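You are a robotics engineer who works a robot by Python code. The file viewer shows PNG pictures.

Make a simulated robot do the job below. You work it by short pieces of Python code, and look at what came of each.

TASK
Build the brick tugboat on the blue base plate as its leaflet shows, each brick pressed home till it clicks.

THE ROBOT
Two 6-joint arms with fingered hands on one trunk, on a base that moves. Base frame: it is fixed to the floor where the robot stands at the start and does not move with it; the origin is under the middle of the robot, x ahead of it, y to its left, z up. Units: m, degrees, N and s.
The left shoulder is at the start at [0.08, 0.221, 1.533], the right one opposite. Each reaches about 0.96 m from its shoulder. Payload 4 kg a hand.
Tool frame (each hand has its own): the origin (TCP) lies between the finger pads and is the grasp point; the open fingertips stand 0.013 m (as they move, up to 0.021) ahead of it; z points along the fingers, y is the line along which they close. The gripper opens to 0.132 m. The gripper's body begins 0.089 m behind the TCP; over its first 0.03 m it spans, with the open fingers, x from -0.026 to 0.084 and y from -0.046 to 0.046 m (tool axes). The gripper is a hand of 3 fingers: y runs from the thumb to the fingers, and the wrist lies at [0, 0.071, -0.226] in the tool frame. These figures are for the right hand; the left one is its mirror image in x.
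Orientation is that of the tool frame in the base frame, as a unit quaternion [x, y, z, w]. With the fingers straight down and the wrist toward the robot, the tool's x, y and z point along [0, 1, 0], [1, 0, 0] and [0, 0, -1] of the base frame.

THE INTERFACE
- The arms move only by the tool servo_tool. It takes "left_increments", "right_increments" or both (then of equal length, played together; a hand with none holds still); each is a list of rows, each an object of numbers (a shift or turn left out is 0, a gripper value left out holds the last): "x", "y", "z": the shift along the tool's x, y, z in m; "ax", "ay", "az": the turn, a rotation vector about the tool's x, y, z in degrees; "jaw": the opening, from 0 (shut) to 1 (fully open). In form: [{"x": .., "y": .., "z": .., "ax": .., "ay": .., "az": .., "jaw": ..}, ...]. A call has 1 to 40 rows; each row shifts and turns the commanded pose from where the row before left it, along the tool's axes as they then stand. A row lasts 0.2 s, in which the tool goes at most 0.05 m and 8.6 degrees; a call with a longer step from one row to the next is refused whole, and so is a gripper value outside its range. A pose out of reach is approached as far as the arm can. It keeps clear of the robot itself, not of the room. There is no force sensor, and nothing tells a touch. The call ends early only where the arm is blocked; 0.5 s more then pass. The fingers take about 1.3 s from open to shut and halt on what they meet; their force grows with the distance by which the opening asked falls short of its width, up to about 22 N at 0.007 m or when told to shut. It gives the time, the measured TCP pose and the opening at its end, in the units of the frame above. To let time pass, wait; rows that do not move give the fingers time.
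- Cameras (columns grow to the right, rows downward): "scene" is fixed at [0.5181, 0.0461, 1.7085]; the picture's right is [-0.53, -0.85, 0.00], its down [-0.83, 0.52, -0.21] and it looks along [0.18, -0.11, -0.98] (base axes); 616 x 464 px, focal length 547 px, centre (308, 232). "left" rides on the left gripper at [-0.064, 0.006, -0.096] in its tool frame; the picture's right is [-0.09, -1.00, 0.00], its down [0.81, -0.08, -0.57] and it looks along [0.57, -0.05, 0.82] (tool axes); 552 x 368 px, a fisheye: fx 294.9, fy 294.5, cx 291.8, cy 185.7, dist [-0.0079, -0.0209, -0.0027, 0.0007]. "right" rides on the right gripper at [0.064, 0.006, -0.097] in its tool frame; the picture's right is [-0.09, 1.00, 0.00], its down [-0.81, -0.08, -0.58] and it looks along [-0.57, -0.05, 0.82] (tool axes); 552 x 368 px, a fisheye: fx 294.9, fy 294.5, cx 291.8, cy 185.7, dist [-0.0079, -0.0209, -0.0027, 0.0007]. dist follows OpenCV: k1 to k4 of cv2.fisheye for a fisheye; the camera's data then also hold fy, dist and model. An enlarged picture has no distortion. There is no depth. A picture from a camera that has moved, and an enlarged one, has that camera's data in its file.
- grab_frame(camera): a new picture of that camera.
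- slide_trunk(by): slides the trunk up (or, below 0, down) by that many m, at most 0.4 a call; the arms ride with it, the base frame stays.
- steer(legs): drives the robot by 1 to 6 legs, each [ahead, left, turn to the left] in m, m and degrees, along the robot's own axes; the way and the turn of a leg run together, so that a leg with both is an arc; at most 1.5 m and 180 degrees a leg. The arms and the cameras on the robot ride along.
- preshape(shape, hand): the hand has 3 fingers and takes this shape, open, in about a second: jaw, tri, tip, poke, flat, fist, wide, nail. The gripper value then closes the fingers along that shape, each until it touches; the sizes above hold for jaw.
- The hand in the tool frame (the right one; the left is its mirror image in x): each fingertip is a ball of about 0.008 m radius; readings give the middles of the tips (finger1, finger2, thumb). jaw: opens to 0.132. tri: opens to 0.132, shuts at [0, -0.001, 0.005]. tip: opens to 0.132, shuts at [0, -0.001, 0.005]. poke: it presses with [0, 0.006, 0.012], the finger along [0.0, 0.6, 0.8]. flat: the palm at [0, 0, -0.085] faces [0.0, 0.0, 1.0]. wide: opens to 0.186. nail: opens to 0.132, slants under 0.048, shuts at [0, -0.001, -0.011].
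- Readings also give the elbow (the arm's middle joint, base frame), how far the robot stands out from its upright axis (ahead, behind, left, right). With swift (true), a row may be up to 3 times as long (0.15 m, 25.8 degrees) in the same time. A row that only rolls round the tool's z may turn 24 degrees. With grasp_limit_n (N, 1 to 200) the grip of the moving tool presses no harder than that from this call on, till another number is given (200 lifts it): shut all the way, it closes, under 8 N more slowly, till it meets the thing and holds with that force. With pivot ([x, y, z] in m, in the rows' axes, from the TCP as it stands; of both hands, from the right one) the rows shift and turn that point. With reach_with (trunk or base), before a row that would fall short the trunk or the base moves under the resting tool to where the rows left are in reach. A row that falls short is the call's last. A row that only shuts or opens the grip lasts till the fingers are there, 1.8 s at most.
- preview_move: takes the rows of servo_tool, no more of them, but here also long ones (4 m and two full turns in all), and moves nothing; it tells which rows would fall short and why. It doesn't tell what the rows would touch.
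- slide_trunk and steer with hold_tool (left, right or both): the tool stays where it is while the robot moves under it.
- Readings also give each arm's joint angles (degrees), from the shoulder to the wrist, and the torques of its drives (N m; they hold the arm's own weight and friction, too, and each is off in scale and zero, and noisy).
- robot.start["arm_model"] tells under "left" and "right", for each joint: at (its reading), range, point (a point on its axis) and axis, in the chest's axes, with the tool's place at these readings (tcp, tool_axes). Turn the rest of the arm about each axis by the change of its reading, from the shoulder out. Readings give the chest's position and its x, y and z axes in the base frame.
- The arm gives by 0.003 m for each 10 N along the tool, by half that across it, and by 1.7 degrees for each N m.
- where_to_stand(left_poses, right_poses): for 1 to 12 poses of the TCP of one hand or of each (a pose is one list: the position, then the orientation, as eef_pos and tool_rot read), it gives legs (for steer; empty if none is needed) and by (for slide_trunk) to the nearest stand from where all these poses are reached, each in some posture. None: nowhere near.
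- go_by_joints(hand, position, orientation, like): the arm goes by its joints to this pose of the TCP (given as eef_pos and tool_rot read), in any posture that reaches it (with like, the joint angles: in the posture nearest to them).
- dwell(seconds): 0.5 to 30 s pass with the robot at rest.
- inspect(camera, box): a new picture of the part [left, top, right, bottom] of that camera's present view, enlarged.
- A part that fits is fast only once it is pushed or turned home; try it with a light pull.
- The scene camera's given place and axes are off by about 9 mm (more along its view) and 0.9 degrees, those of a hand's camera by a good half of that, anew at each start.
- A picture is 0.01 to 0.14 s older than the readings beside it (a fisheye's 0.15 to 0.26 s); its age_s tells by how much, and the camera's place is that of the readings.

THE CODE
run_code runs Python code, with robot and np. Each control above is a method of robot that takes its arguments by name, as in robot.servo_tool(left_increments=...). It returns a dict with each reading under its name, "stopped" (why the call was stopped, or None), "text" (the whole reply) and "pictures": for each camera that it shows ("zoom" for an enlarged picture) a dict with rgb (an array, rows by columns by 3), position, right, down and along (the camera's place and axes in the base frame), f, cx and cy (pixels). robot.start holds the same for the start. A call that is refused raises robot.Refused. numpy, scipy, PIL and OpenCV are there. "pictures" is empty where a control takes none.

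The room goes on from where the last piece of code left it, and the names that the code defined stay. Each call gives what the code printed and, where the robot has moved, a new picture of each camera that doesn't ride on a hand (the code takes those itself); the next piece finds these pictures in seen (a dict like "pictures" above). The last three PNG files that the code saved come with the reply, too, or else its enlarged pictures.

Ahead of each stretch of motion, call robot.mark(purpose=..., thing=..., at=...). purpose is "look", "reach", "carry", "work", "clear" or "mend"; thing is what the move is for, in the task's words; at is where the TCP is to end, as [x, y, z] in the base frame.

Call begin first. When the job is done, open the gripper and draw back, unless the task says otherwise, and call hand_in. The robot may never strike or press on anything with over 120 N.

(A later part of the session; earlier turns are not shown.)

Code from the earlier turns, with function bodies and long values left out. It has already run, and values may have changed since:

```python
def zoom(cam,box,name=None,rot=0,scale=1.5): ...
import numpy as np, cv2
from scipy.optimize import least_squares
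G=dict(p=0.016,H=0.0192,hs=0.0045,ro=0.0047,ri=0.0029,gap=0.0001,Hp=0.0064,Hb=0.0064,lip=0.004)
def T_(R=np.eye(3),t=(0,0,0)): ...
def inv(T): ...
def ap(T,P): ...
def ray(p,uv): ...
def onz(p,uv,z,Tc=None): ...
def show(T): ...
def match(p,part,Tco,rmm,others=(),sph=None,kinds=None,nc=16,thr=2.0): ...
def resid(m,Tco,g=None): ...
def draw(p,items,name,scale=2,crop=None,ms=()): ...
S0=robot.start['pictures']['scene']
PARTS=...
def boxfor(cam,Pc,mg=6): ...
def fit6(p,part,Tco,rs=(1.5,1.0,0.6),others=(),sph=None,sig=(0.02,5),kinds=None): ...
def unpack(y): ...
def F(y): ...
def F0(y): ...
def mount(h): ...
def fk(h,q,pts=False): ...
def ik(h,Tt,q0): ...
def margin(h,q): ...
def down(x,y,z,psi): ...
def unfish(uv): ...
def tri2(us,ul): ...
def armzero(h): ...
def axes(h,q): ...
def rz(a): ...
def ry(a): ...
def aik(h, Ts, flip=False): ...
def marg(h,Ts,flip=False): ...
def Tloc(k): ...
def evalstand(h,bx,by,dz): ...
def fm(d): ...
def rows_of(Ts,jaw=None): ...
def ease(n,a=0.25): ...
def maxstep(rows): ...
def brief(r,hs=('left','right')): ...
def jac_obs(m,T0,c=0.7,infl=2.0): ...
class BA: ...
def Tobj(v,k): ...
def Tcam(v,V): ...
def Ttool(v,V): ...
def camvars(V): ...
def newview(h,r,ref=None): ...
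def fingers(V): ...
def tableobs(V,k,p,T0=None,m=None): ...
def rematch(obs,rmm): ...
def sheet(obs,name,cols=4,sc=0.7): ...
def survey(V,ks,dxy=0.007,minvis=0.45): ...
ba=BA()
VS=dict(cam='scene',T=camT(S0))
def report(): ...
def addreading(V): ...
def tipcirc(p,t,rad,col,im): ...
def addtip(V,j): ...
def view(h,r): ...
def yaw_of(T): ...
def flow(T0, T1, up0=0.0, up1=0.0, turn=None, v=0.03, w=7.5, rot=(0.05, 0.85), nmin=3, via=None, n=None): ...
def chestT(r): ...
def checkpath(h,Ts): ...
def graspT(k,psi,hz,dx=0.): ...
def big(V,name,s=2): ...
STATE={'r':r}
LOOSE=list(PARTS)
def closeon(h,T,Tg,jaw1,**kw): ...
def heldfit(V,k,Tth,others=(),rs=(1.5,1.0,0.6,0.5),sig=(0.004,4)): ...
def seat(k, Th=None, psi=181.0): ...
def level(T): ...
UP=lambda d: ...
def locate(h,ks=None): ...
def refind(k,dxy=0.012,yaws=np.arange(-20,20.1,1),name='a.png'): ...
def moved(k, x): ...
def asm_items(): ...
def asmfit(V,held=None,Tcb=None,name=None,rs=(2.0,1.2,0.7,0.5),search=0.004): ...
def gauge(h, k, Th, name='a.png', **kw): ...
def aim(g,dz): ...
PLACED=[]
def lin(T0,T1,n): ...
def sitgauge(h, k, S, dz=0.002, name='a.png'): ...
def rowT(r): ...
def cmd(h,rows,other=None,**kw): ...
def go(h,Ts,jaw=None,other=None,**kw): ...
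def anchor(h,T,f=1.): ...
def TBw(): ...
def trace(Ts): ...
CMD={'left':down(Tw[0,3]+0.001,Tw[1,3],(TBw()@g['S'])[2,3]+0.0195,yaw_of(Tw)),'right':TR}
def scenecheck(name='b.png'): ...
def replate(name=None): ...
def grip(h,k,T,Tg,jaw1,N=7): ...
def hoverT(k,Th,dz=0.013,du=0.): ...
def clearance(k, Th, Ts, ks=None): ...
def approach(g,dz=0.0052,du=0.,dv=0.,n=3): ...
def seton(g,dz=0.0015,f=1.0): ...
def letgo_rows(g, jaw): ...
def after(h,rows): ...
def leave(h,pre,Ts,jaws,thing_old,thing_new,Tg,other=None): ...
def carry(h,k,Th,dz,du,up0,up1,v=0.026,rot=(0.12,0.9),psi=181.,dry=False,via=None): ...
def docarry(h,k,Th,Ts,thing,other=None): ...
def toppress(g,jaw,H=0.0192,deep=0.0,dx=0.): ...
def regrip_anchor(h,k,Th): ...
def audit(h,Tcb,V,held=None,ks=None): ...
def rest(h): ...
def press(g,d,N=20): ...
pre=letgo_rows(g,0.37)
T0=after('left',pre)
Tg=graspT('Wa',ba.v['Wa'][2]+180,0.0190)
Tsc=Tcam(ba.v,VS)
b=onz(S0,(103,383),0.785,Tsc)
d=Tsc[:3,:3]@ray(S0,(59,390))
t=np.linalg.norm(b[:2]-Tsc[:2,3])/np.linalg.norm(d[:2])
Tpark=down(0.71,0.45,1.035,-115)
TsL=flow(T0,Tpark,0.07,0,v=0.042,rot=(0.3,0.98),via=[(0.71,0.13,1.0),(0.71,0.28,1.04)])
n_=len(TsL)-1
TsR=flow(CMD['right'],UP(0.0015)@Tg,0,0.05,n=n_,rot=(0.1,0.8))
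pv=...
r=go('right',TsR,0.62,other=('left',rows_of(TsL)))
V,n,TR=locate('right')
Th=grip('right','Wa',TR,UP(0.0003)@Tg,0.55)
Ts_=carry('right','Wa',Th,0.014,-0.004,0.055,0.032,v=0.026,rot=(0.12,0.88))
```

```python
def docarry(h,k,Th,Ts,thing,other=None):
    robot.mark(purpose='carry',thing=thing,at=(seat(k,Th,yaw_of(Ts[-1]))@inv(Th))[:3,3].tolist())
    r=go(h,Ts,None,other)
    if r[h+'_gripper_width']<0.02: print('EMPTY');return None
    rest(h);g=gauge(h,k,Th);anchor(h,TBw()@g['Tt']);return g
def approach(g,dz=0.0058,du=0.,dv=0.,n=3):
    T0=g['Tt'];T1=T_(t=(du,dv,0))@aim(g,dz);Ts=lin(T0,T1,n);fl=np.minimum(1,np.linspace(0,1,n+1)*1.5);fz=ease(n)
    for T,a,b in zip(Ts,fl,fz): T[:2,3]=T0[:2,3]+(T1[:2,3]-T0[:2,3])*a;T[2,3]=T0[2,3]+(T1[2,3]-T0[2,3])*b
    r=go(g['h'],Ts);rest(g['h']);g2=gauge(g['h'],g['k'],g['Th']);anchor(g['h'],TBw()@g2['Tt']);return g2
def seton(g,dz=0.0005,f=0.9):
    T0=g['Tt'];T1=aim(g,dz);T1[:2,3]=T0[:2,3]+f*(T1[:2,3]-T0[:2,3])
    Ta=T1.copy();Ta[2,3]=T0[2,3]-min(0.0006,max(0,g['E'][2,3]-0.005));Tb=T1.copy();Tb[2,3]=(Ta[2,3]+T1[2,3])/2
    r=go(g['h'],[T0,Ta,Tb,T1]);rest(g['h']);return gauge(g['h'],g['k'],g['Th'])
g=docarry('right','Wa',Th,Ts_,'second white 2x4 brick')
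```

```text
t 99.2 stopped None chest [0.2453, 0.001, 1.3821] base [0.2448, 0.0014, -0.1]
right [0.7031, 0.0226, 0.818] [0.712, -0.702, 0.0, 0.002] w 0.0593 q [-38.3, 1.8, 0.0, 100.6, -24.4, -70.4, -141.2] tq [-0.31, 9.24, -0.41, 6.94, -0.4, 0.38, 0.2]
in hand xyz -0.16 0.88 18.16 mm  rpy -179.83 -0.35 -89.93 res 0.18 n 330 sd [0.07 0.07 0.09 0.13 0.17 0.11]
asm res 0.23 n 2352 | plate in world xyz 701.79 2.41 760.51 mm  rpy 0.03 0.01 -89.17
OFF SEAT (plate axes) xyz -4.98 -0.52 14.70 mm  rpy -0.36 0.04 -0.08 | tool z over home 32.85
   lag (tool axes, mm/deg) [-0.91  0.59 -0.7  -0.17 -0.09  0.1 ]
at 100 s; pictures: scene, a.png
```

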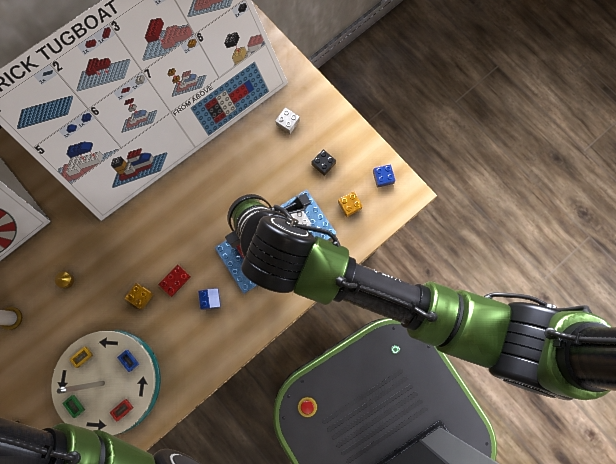

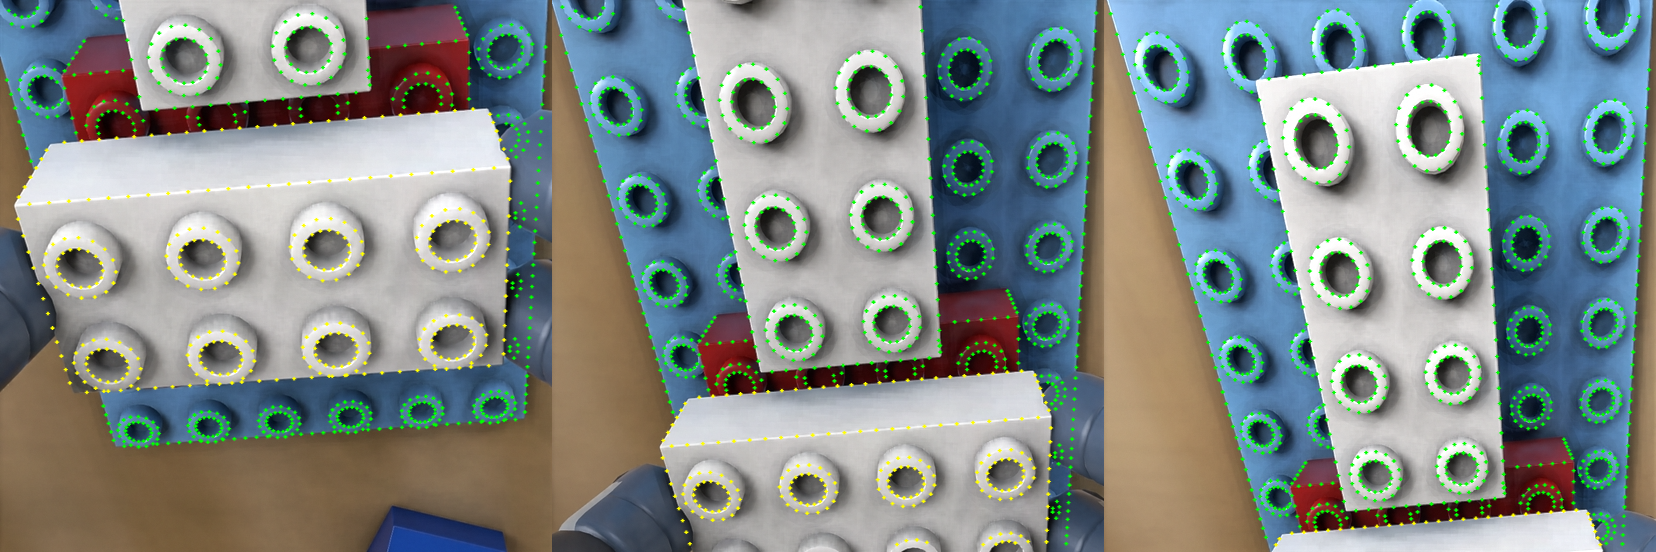

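```python
g=approach(g,0.0058,0.0)
```

```text
t 100.7 stopped None chest [0.2452, 0.001, 1.3821] base [0.2448, 0.0014, -0.1]
right [0.7045, 0.0173, 0.8093] [0.713, -0.701, 0.004, -0.002] w 0.0593 q [-37.9, 1.2, 0.0, 99.6, -24.8, -68.4, -140.7] tq [-0.01, 8.44, -0.35, 7.19, -0.24, 0.36, 0.12]
in hand xyz -0.15 0.90 18.08 mm  rpy -179.72 -0.42 -89.96 res 0.17 n 319 sd [0.07 0.08 0.09 0.14 0.17 0.11]
asm res 0.22 n 2313 | plate in world xyz 700.96 2.24 760.04 mm  rpy 0.08 0.01 -89.09
OFF SEAT (plate axes) xyz -0.49 0.69 5.52 mm  rpy 0.10 0.18 -0.10 | tool z over home 23.61
   lag (tool axes, mm/deg) [-0.48 -0.66  0.36  0.18 -0.07  0.13]
at 101 s; pictures: scene, a.png
```

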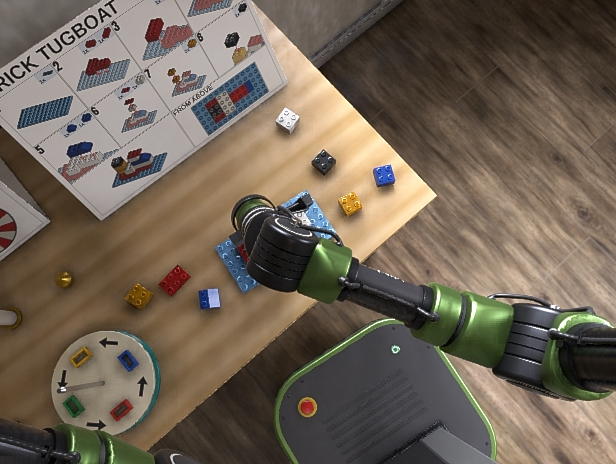

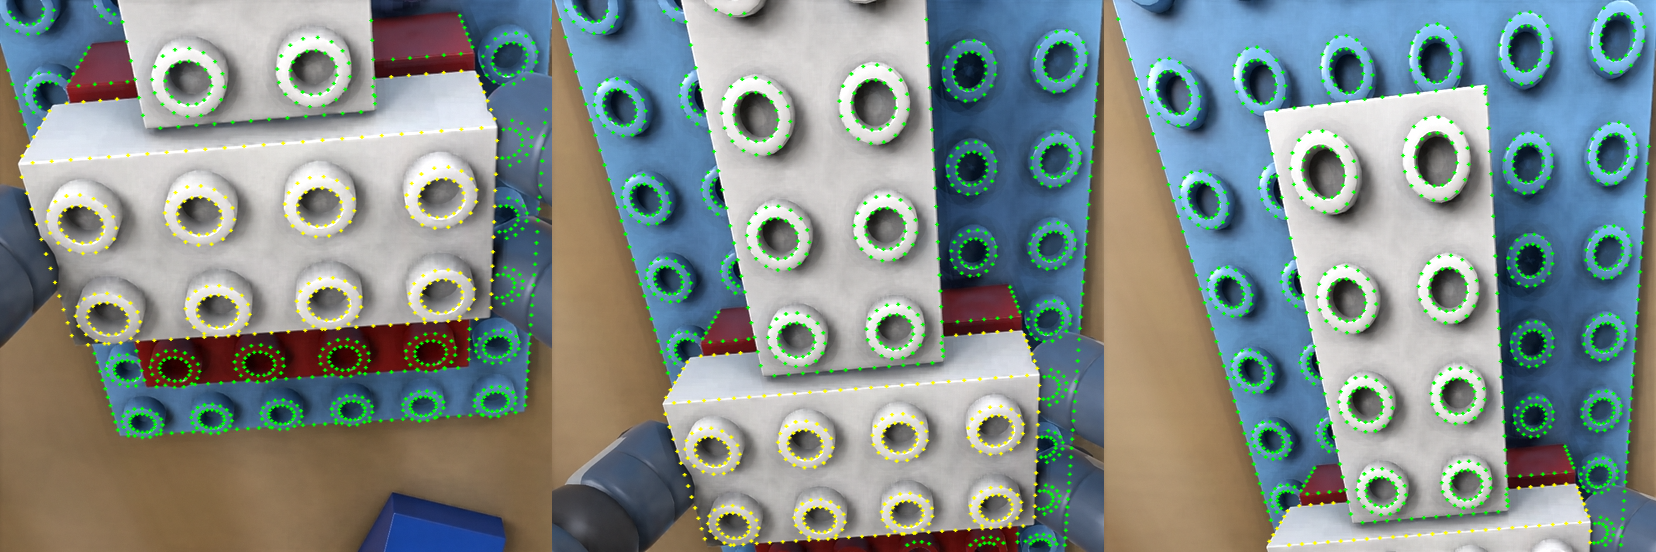

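```python
def engaged(g): return np.linalg.norm(g['E'][:2,3])<0.00035 and g['E'][2,3]<0.0037
def work(g,thing): robot.mark(purpose='work',thing=thing,at=(TBw()@g['S']@inv(g['Th']))[:3,3].tolist())
work(g,'second white 2x4 brick')
g=seton(g,0.0005,0.8)
if engaged(g): g=press(g,0.018,22)
```

```text
t 101.9 stopped None chest [0.245, 0.0004, 1.3829] base [0.2448, 0.0014, -0.1]
right [0.703, 0.0178, 0.8061] [0.713, -0.701, 0.004, -0.003] w 0.0592 q [-37.8, 1.1, 0.0, 99.3, -24.9, -67.9, -140.5] tq [0.8, 6.98, -0.34, 4.79, -0.19, 0.0, -0.04]
in hand xyz -0.09 1.05 17.33 mm  rpy 179.71 -0.72 -89.93 res 0.17 n 317 sd [0.06 0.08 0.09 0.14 0.16 0.11]
asm res 0.21 n 2312 | plate in world xyz 700.68 3.07 758.38 mm  rpy -0.01 0.01 -89.04
OFF SEAT (plate axes) xyz -0.75 0.51 4.01 mm  rpy -0.12 -0.32 -0.12 | tool z over home 21.35
at 102 s; pictures: scene, a.png
```

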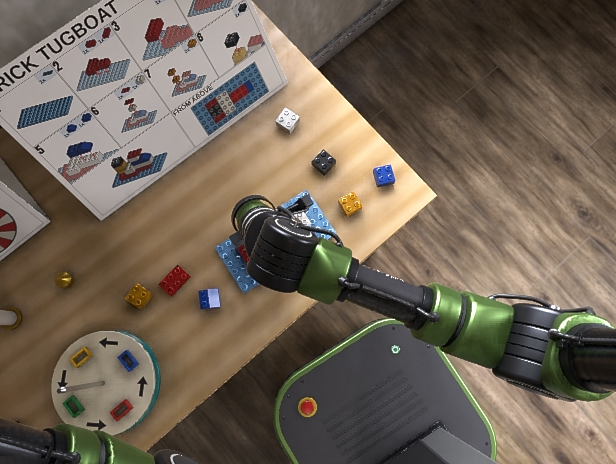

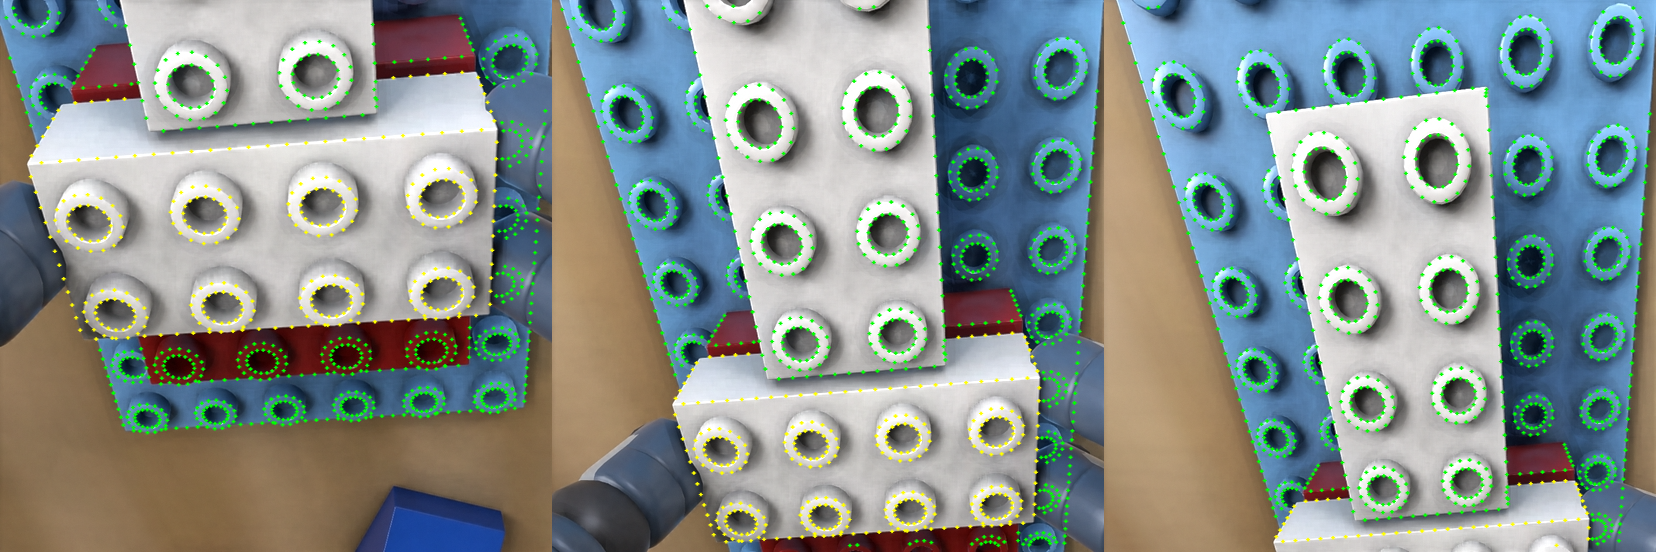

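```python
def nudge(g,f=1.2,lift=0.0012):
    T0=g['Tt'];e=g['E'][:2,3];T1=T_(t=(-e[0]*f,-e[1]*f,lift))@T0
    r=go(g['h'],[T0,T1,UP(-lift-0.0005)@T1]);rest(g['h']);return gauge(g['h'],g['k'],g['Th'])
g=nudge(g)
if engaged(g): g=press(g,0.018,22)
```

```text
t 102.9 stopped None chest [0.2454, 0.0004, 1.3828] base [0.2448, 0.0014, -0.1]
right [0.7038, 0.0172, 0.8072] [0.713, -0.701, 0.002, -0.004] w 0.0592 q [-37.8, 0.9, 0.0, 99.4, -24.9, -67.7, -140.4] tq [-0.48, 4.8, 0.02, 4.4, -0.14, -0.14, 0.03]
in hand xyz -0.26 0.71 17.22 mm  rpy -179.60 -0.63 -89.99 res 0.17 n 321 sd [0.06 0.08 0.09 0.14 0.16 0.1 ]
asm res 0.20 n 2272 | plate in world xyz 701.88 1.88 759.66 mm  rpy -0.17 -0.25 -89.21
OFF SEAT (plate axes) xyz -0.06 0.03 3.27 mm  rpy 0.06 0.40 0.06 | tool z over home 20.50
t 104.6 stopped None chest [0.2424, 0.0006, 1.3836] base [0.2447, 0.0014, -0.1]
right [0.705, 0.0171, 0.7983] [0.712, -0.702, 0.004, -0.003] w 0.059 q [-37.6, 1.5, 0.0, 97.4, -25.0, -66.6, -140.1] tq [-0.17, -2.46, -0.06, -4.35, 1.15, -0.47, 0.33]
[[0.0121, 0.0394, 0.0053], [-0.0123, 0.0391, 0.0053], [0.0005, -0.0344, 0.0016]]
in hand xyz -0.01 2.50 13.55 mm  rpy -179.76 -0.64 -90.01 res 0.16 n 294 sd [0.07 0.11 0.11 0.15 0.18 0.12]
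asm res 0.20 n 2216 | plate in world xyz 700.95 3.46 760.61 mm  rpy 0.07 0.01 -89.19
OFF SEAT (plate axes) xyz -0.03 0.00 0.02 mm  rpy -0.09 0.09 0.09 | tool z over home 13.59
corner studs over home (mm) [ 0.05  0.07 -0.03 -0.  ]
at 105 s; pictures: scene, a.png
```

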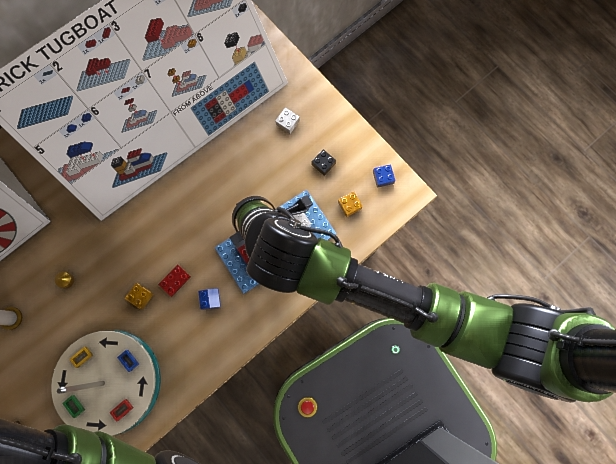

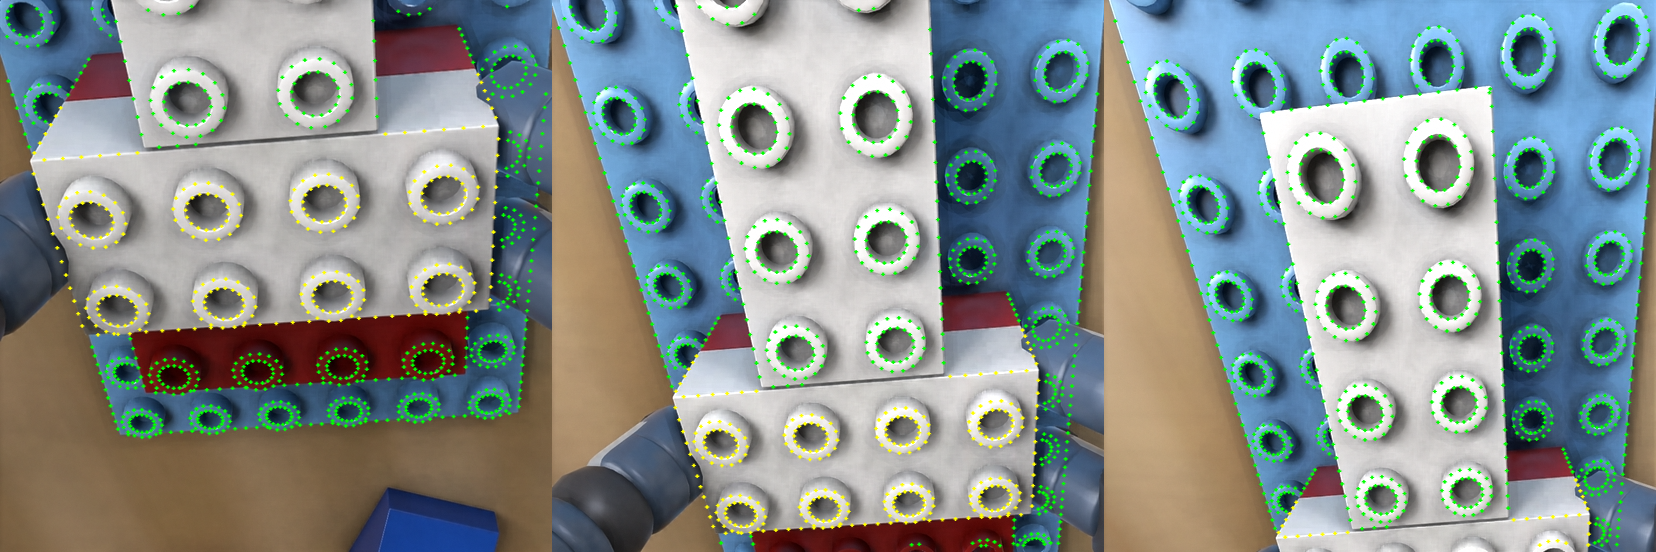

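```python
PLACED.append('Wa')
def fetch(g,jaw_rel,old,k,thing,psi,hz,dx,jaw,up0,up1,v=0.025,rot=(0.15,0.85),extra=0.001,via=None,dry=False,pre=None):
    h=g['h'];pre=letgo_rows(g,jaw_rel) if pre is None else pre;T0=after(h,pre)
    Tg=graspT(k,psi,hz,dx);Ts=flow(T0,UP(extra)@Tg,up0,up1,v=v,rot=rot,via=via);checkpath(h,Ts);trace(Ts);n_=len(Ts)-1
    fingergap(h,Ts,[jaw_rel]*3+[jaw]*(n_-2))
    if dry: return None,Tg
    r=leave(h,pre,Ts,[None]*3+[jaw]*(n_-3),old,thing,Tg);rest(h)
    V,n,T=locate(h);anchor(h,T);print('off goal',show(inv(Tg)@T));big(V,'a.png',1.5);print(r[h+'_fingertips']);STATE['V']=V;STATE['n']=n
    return T,Tg
def fingergap(h,Ts,jaws):
    obs=[(q,TBw()@Tloc(q)) for q in PLACED]+[(q,Tobj(ba.v,q)) for q in LOOSE]+[('base',TBw())];best={}
    for i in range(len(Ts)-1):
        w=jaws[i]*0.066;C_=np.array([(.012,w+.008,.005),(-.012,w+.008,.005),(0,-w-.009,.004)]);R_=np.array([.008,.008,.009])
        for T in lin(Ts[i],Ts[i+1],4):
            W=ap(T,C_)
            for q,U in obs:
                a,b,hh=PARTS[q].dims();L=ap(inv(U),W)
                d=min((np.linalg.norm(np.maximum(np.c_[abs(L[:,0])-a,abs(L[:,1])-b,L[:,2]-hh],0),axis=1)-R_).min(),(np.linalg.norm(np.maximum(np.c_[abs(L[:,0])-a+.003,abs(L[:,1])-b+.003,L[:,2]-hh-.0045],0),axis=1)-R_).min())
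                if d<best.get(q,(9,))[0]: best[q]=(round(d*1000,1)/1000,i)
    print('finger gaps',{q:(round(float(d)*1000,1),i) for q,(d,i) in best.items() if d<0.012})
_,Tg=fetch(g,0.58,'second white 2x4 brick','S','blue slope brick',ba.v['S'][2]+270,0.0145,-0.0015,0.38,0.035,0.04,dry=True)
```

```text
unload 14.5 mm
right rows 10 margin 29.8 at 7 q [-52.0, 15.0, 0.0, 83.0, -38.0, -85.0, -110.0]
[[0.703, 0.018, 0.801], [0.703, 0.018, 0.81], [0.702, 0.022, 0.828], [0.698, 0.045, 0.836], [0.693, 0.068, 0.836], [0.689, 0.09, 0.833], [0.685, 0.111, 0.828], [0.68, 0.133, 0.821], [0.677, 0.15, 0.803], [0.677, 0.152, 0.784], [0.677, 0.152, 0.776]]
finger gaps {'Ra': (9.5, 0), 'Rb': (10.3, 0), 'Wa': (6.2, 0), 'S': (9.3, 8)}
at 105 s; pictures: none, as the robot has not moved
```

```python
TR,Tg=fetch(g,0.58,'second white 2x4 brick','S','blue slope brick',ba.v['S'][2]+270,0.0145,-0.0015,0.38,0.035,0.04)
o=[o for o in STATE['n'] if o['k']=='S'][0];draw(o['p'],[(PARTS['S'],o['f'](ba.v))],'b.png',1.5)
s=least_squares(lambda y:resid(match(o['p'],PARTS['S'],o['f'](ba.v),1.5) if 0 else o['m'],o['f'](ba.v),dict(G,lip=y[0]*1e-3)),[8.5],loss='cauchy');print('lip',s.x)
```

```text
unload 14.5 mm
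right rows 10 margin 29.8 at 7 q [-52.0, 15.0, 0.0, 83.0, -38.0, -85.0, -110.0]
[[0.703, 0.018, 0.801], [0.703, 0.018, 0.81], [0.702, 0.022, 0.828], [0.698, 0.045, 0.836], [0.693, 0.068, 0.836], [0.689, 0.09, 0.833], [0.685, 0.111, 0.828], [0.68, 0.133, 0.821], [0.677, 0.15, 0.803], [0.677, 0.152, 0.784], [0.677, 0.152, 0.776]]
finger gaps {'Ra': (9.5, 0), 'Rb': (10.3, 0), 'Wa': (6.2, 0), 'S': (9.3, 8)}
t 106.5 stopped None chest [0.2442, 0.0014, 1.3825] base [0.2448, 0.0014, -0.1]
right [0.7018, 0.0169, 0.7994] [0.713, -0.701, 0.004, 0.001] w 0.0751 q [-37.9, 0.8, 0.0, 98.5, -25.2, -67.3, -140.1] tq [0.29, 9.39, -0.29, 7.85, -0.15, 0.16, -0.01]
t 109.0 stopped None chest [0.245, 0.0012, 1.384] base [0.2448, 0.0014, -0.1]
right [0.6762, 0.1514, 0.7744] [-0.554, 0.833, -0.001, 0.0] w 0.0491 q [-54.5, 17.3, 0.0, 73.3, -39.4, -82.1, -100.3] tq [-0.3, 12.96, -0.17, 6.96, -0.48, 0.02, 0.05]
tool xyz 675.37 151.42 774.81 mm  rpy -179.89 -0.10 -112.62 psi 157.38 sd [0.06 0.02 0.08 0.04 0.03 0.02] ['S', 'P', 'Y2']
   lag (tool axes, mm/deg) [ 1.21  0.96  0.76  0.11  0.1  -0.32]
off goal xyz 1.21 0.96 -0.24 mm  rpy 0.11 0.10 -0.32
[[0.0126, 0.0326, 0.006], [-0.0111, 0.0332, 0.006], [-0.0001, -0.0339, 0.0039]]
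lip [7.12620131]
at 109 s; pictures: scene, a.png, b.png
```

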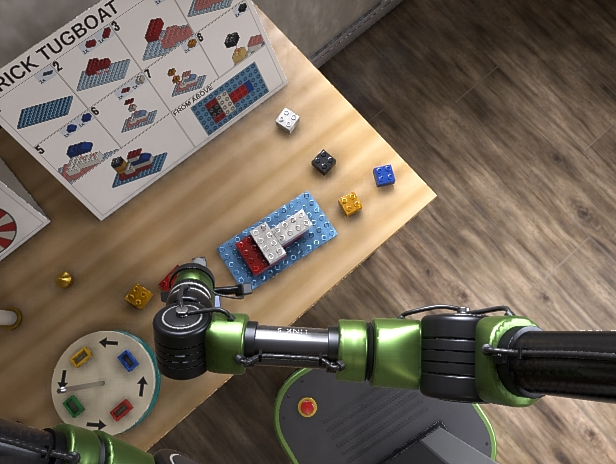

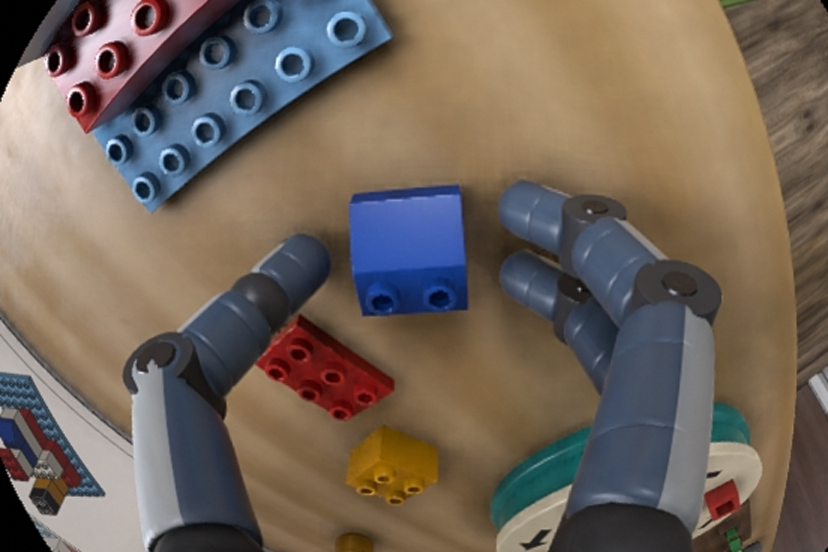

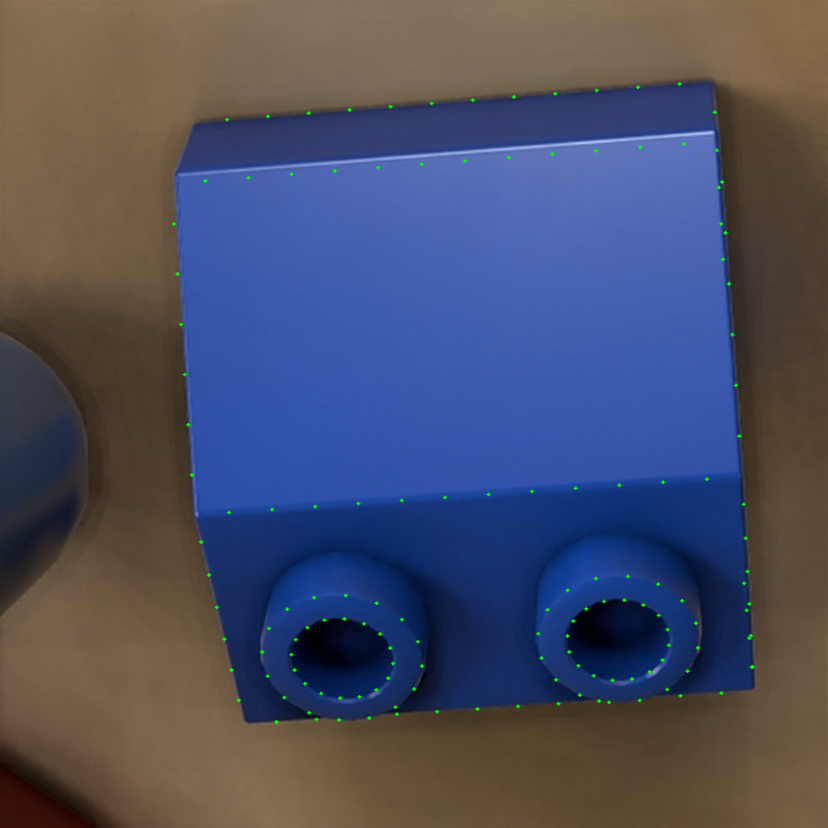

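```python
G['lip']=0.007
V,n,TR=locate('right',['S','P','Y2'])
Tg=graspT('S',ba.v['S'][2]+270,0.0142,-0.002)
Th=grip('right','S',TR,Tg,0.31,6)
replate()
regrip_anchor('right','S',Th)
Ts_=carry('right','S',Th,0.013,0.0,0.075,0.018,v=0.022,rot=(0.2,0.85));trace(Ts_)
```

```text
tool xyz 675.35 151.42 774.82 mm  rpy -179.89 -0.10 -112.63 psi 157.37 sd [0.05 0.02 0.08 0.04 0.03 0.02] ['S', 'P', 'Y2']
t 111.0 stopped None chest [0.2449, 0.0012, 1.384] base [0.2448, 0.0014, -0.1]
right [0.6785, 0.1517, 0.7744] [-0.551, 0.835, -0.001, 0.0] w 0.0283 q [-54.4, 17.8, 0.0, 72.5, -39.5, -82.1, -99.9] tq [-0.17, 13.02, -0.01, 6.83, -0.48, -0.11, 0.03]
[[0.0124, 0.0221, 0.0049], [-0.0112, 0.0231, 0.0049], [0.0002, -0.0219, 0.0041]]
in hand xyz 1.86 0.39 13.77 mm  rpy -179.37 0.12 -0.24 res 0.25 n 110 sd [0.08 0.17 0.12 0.57 0.26 0.39]
plate was [ 7.03000e-01  2.40000e-03 -8.90526e+01] now [ 7.00500e-01  1.30000e-03 -8.90385e+01] res 0.18
right rows 16 margin 20.8 at 15 q [-29.0, -3.0, 0.0, 108.0, -18.0, -71.0, -151.0]
least gap 8.5 mm to Wb at row 13
[[0.677, 0.152, 0.774], [0.677, 0.152, 0.78], [0.677, 0.152, 0.79], [0.677, 0.152, 0.807], [0.678, 0.148, 0.828], [0.679, 0.136, 0.845], [0.682, 0.118, 0.854], [0.684, 0.098, 0.858], [0.686, 0.078, 0.859], [0.689, 0.058, 0.859], [0.691, 0.038, 0.859], [0.694, 0.018, 0.857], [0.697, -0.003, 0.855], [0.699, -0.024, 0.851], [0.701, -0.039, 0.846], [0.702, -0.045, 0.837], [0.702, -0.045, 0.832]]
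at 111 s; pictures: scene, a.png
```

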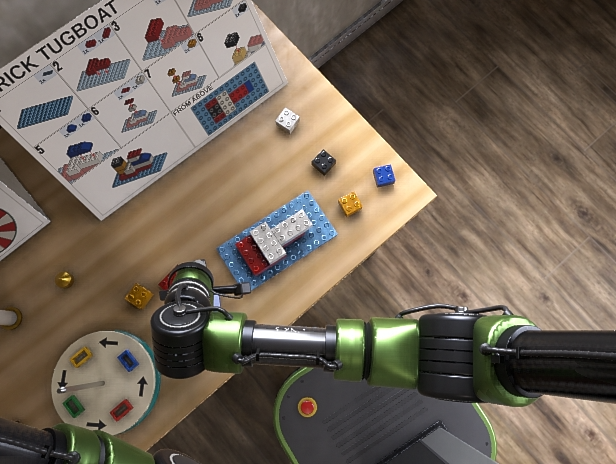

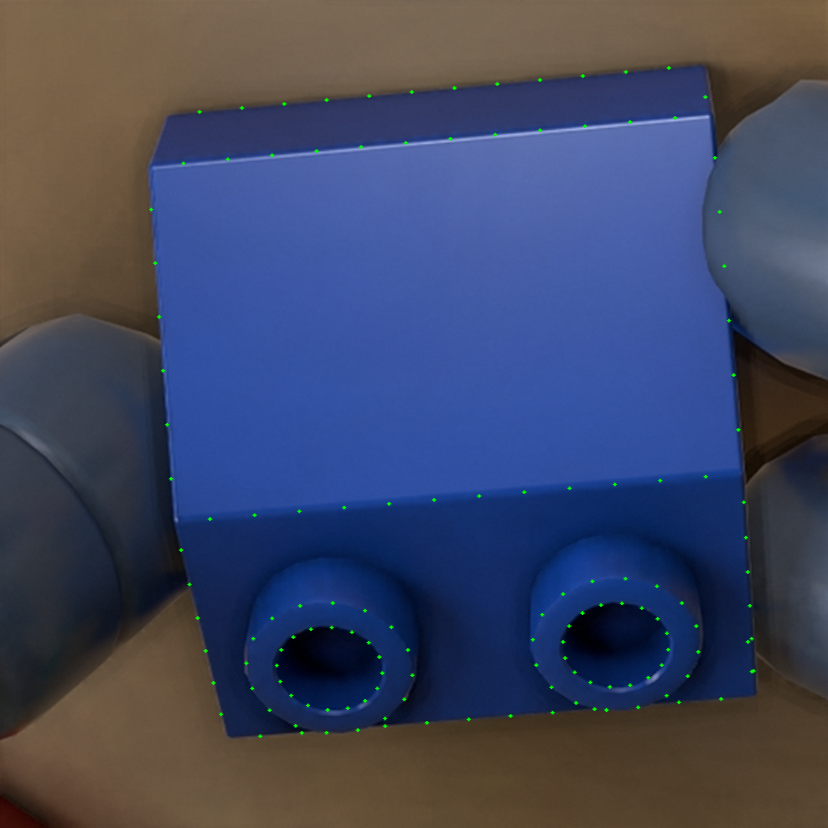

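```python
robot.mark(purpose='carry',thing='blue slope brick',at=(seat('S',Th)@inv(Th))[:3,3].tolist())
r=cmd('right',[{'z':-0.005},{'z':-0.008},{'z':-0.009}]);print(r['right_fingertips'])
V=view('right',r);Th,p,Tco,m=heldfit(V,'S',Th);draw(p,[(PARTS['S'],Tco)],'a.png',1)
Ts_=carry('right','S',Th,0.013,0.0,0.042,0.018,v=0.024,rot=(0.1,0.85));trace(Ts_)
```

```text
t 112.0 stopped None chest [0.2449, 0.0012, 1.384] base [0.2448, 0.0014, -0.1]
right [0.6774, 0.1511, 0.7971] [-0.551, 0.835, -0.001, 0.0] w 0.0283 q [-54.4, 17.4, 0.0, 76.7, -39.2, -85.0, -102.2] tq [0.62, 14.13, -0.87, 6.95, -0.49, -0.08, 0.07]
[[0.0124, 0.0221, 0.0049], [-0.0112, 0.0231, 0.0049], [-0.0001, -0.0233, 0.0039]]
in hand xyz 1.84 0.22 14.14 mm  rpy -179.45 0.00 -0.32 res 0.25 n 112 sd [0.08 0.14 0.12 0.47 0.26 0.32]
right rows 13 margin 20.9 at 12 q [-29.0, -3.0, 0.0, 109.0, -19.0, -71.0, -151.0]
least gap 8.5 mm to Wb at row 10
[[0.677, 0.152, 0.796], [0.677, 0.152, 0.803], [0.677, 0.151, 0.817], [0.679, 0.141, 0.834], [0.681, 0.12, 0.843], [0.684, 0.098, 0.847], [0.687, 0.076, 0.849], [0.689, 0.054, 0.85], [0.692, 0.032, 0.851], [0.695, 0.01, 0.851], [0.698, -0.013, 0.851], [0.7, -0.035, 0.848], [0.702, -0.044, 0.839], [0.702, -0.045, 0.832]]
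at 112 s; pictures: scene, a.png
```

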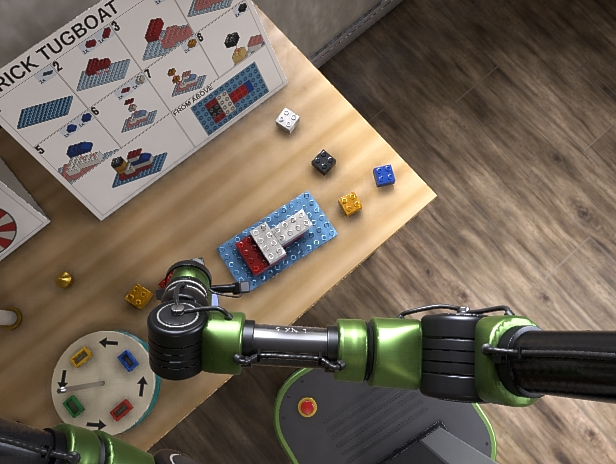

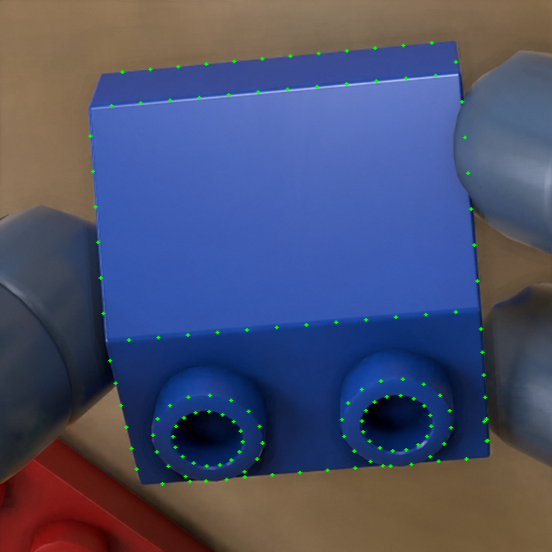

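```python
g=docarry('right','S',Th,Ts_,'blue slope brick')
if g and np.linalg.norm(g['E'][:2,3])<0.005 and 0.008<g['E'][2,3]<0.02: g=approach(g,0.0058)
```

```text
t 115.3 stopped None chest [0.2452, 0.0015, 1.3831] base [0.2448, 0.0014, -0.1]
right [0.7041, -0.0443, 0.8317] [0.709, -0.705, -0.003, 0.003] w 0.0283 q [-29.7, -3.4, 0.0, 108.5, -19.3, -70.4, -149.9] tq [-0.82, 7.92, -0.3, 7.13, -0.35, 0.31, 0.07]
in hand xyz 1.80 0.24 14.22 mm  rpy -179.59 -0.07 -0.31 res 0.35 n 112 sd [0.09 0.16 0.14 0.51 0.26 0.35]
asm res 0.17 n 2122 | plate in world xyz 699.14 1.20 760.10 mm  rpy -0.04 -0.02 -89.02
OFF SEAT (plate axes) xyz -0.73 0.59 12.39 mm  rpy -0.00 0.06 -0.39 | tool z over home 26.61
   lag (tool axes, mm/deg) [-0.7  -0.59  0.53  0.13  0.01  0.39]
t 116.5 stopped None chest [0.2452, 0.0015, 1.3831] base [0.2448, 0.0014, -0.1]
right [0.7008, -0.046, 0.8257] [0.712, -0.703, -0.003, 0.004] w 0.0283 q [-29.5, -3.7, 0.0, 107.9, -19.0, -69.2, -150.2] tq [0.75, 6.43, -0.58, 7.25, -0.19, 0.36, 0.0]
in hand xyz 1.81 0.23 14.21 mm  rpy -179.50 -0.02 -0.27 res 0.36 n 112 sd [0.09 0.16 0.14 0.51 0.26 0.35]
asm res 0.19 n 2218 | plate in world xyz 699.81 0.95 758.69 mm  rpy 0.00 -0.02 -89.01
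OFF SEAT (plate axes) xyz 0.57 -0.44 5.96 mm  rpy 0.03 -0.03 0.07 | tool z over home 20.17
   lag (tool axes, mm/deg) [ 0.56  0.44 -0.14 -0.05 -0.01 -0.11]
at 117 s; pictures: scene, a.png
```

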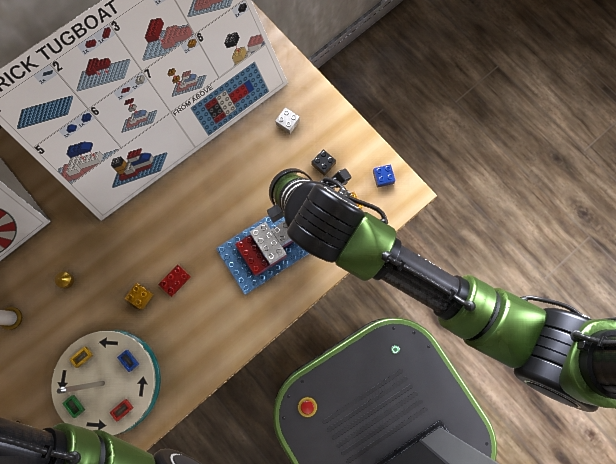

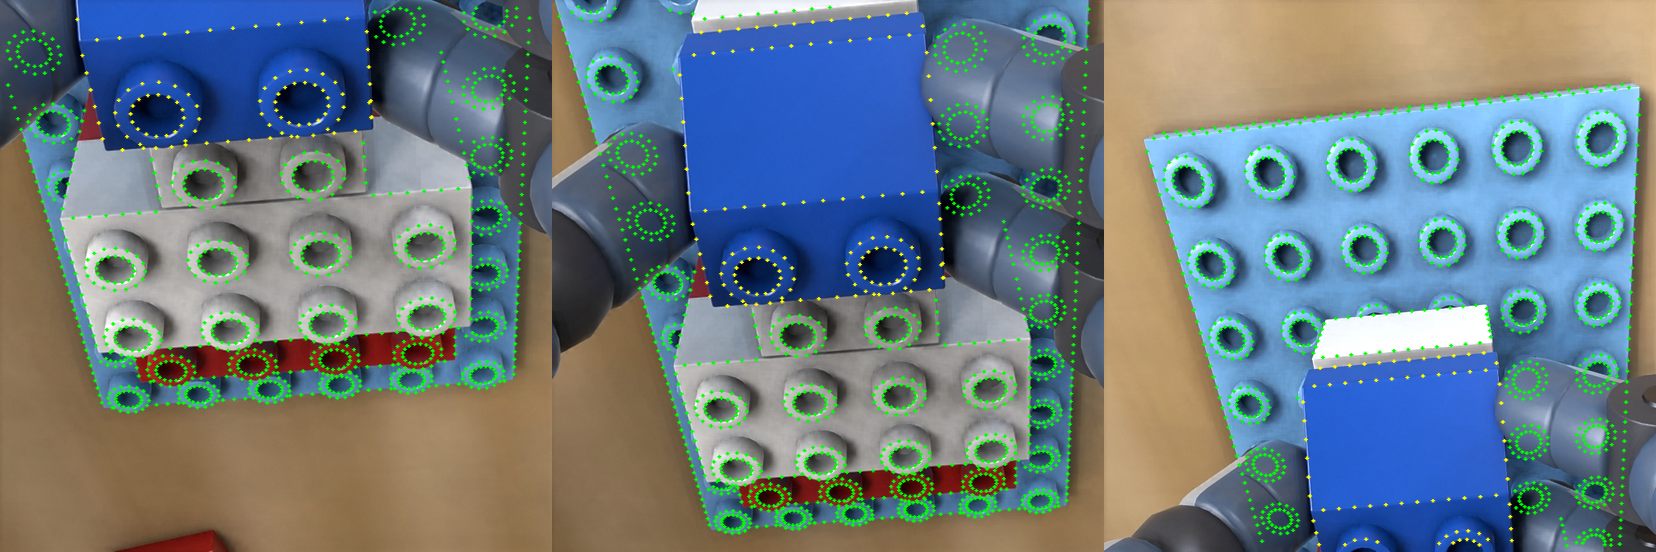

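```python
work(g,'blue slope brick')
g=seton(g,0.0012,0.6)
if not engaged(g): g=nudge(g)
if engaged(g): g=press(g,0.010,16)
```

```text
t 117.6 stopped None chest [0.2451, 0.0015, 1.3832] base [0.2448, 0.0014, -0.1]
right [0.7014, -0.0457, 0.8223] [0.712, -0.703, -0.003, 0.004] w 0.0282 q [-29.6, -3.7, 0.0, 107.3, -19.2, -68.7, -149.9] tq [-0.31, 6.44, 0.1, 6.13, -0.26, 0.45, 0.14]
in hand xyz 1.94 0.30 13.88 mm  rpy -179.50 0.38 -0.08 res 0.35 n 111 sd [0.09 0.2  0.14 0.64 0.26 0.46]
asm res 0.18 n 2217 | plate in world xyz 698.61 1.80 759.19 mm  rpy -0.05 -0.04 -89.05
OFF SEAT (plate axes) xyz -0.16 -0.02 3.14 mm  rpy 0.06 -0.46 -0.10 | tool z over home 17.01
t 118.8 stopped None chest [0.2434, 0.0008, 1.3817] base [0.2448, 0.0014, -0.1]
right [0.7019, -0.045, 0.8168] [0.712, -0.703, -0.003, 0.003] w 0.0299 q [-29.5, -3.6, 0.0, 106.2, -19.3, -67.7, -149.7] tq [0.63, 4.89, -0.6, 2.91, 0.24, 0.4, 0.26]
[[0.0124, 0.0221, 0.0049], [-0.0112, 0.0231, 0.0049], [0.0005, -0.0208, 0.0021]]
in hand xyz 2.46 1.16 11.66 mm  rpy -178.88 1.01 0.13 res 0.45 n 96 sd [0.23 0.28 0.23 0.95 0.36 0.78]
asm res 0.17 n 2173 | plate in world xyz 699.82 1.17 759.40 mm  rpy -0.04 0.06 -89.07
OFF SEAT (plate axes) xyz 0.26 0.01 0.36 mm  rpy 0.79 -1.09 -0.31 | tool z over home 12.01
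corner studs over home (mm) [0.11 0.32 0.4  0.61]
at 119 s; pictures: scene, a.png
```

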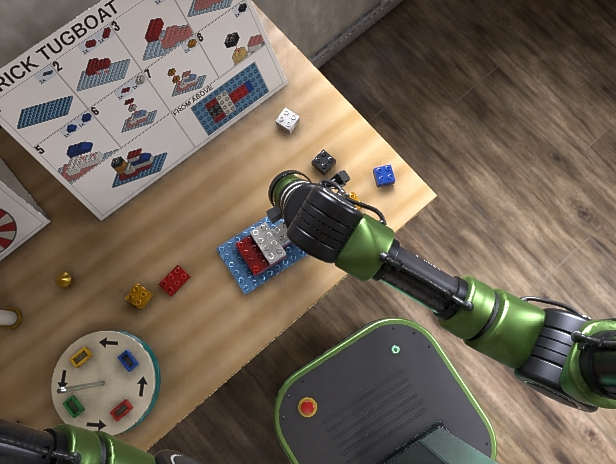

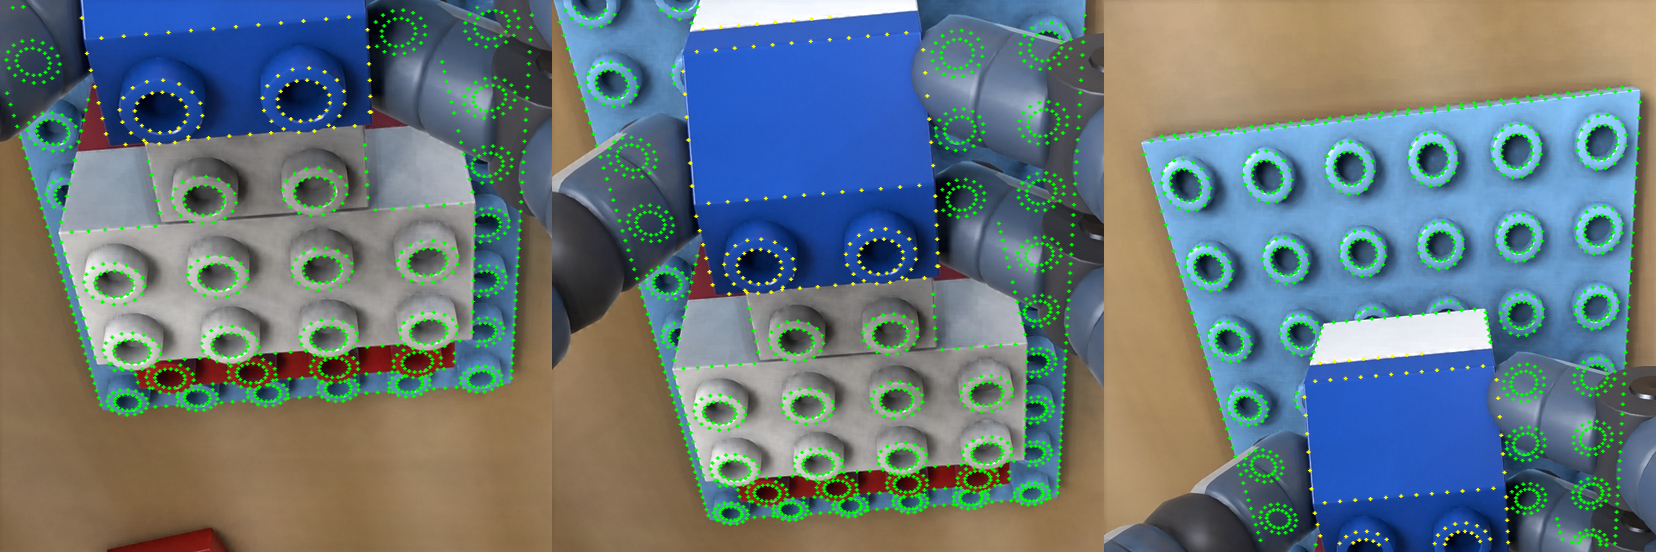

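```python
g=press(g,0.004,16)
PLACED.append('S');audit('right',g['Tcb'],g['V'],None,['S','Wb','Wa']);PLACED.remove('S')
b=boxfor('right',ap(g['Tcb']@Tloc('S'),np.array([(0.016,-0.018,-0.008),(0.016,0.018,0.008),(0.016,-0.018,0.008),(0.016,0.018,-0.008)])),3);zoom('right',b,'b.png',0,1.5);
```

```text
t 119.7 stopped None chest [0.2435, 0.0016, 1.383] base [0.2448, 0.0014, -0.1]
right [0.7018, -0.0447, 0.8158] [0.712, -0.703, -0.003, 0.002] w 0.0308 q [-29.4, -3.6, 0.0, 105.9, -19.2, -67.3, -149.6] tq [-0.37, 0.19, -0.19, -0.12, 0.41, 0.0, 0.27]
[[0.0117, 0.0222, 0.0036], [-0.0119, 0.0223, 0.0042], [0.0005, -0.0208, 0.0021]]
in hand xyz 2.31 1.27 10.83 mm  rpy -179.29 0.38 0.24 res 0.47 n 94 sd [0.21 0.25 0.22 0.84 0.36 0.67]
asm res 0.18 n 2100 | plate in world xyz 697.70 1.44 759.75 mm  rpy -0.02 -0.02 -89.03
OFF SEAT (plate axes) xyz 0.19 0.02 0.07 mm  rpy 0.52 -0.29 -0.42 | tool z over home 10.90
corner studs over home (mm) [-0.04  0.1   0.04  0.18]
S corner studs over home (mm) [-0.22 -0.17 -0.17 -0.12] n 93 res 0.39
Wb corner studs over home (mm) [-0.04  0.03  0.02  0.09] n 90 res 0.18
Wa corner studs over home (mm) [0.07 0.08 0.08 0.09] n 258 res 0.20
at 120 s; pictures: scene, a.png, b.png
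```

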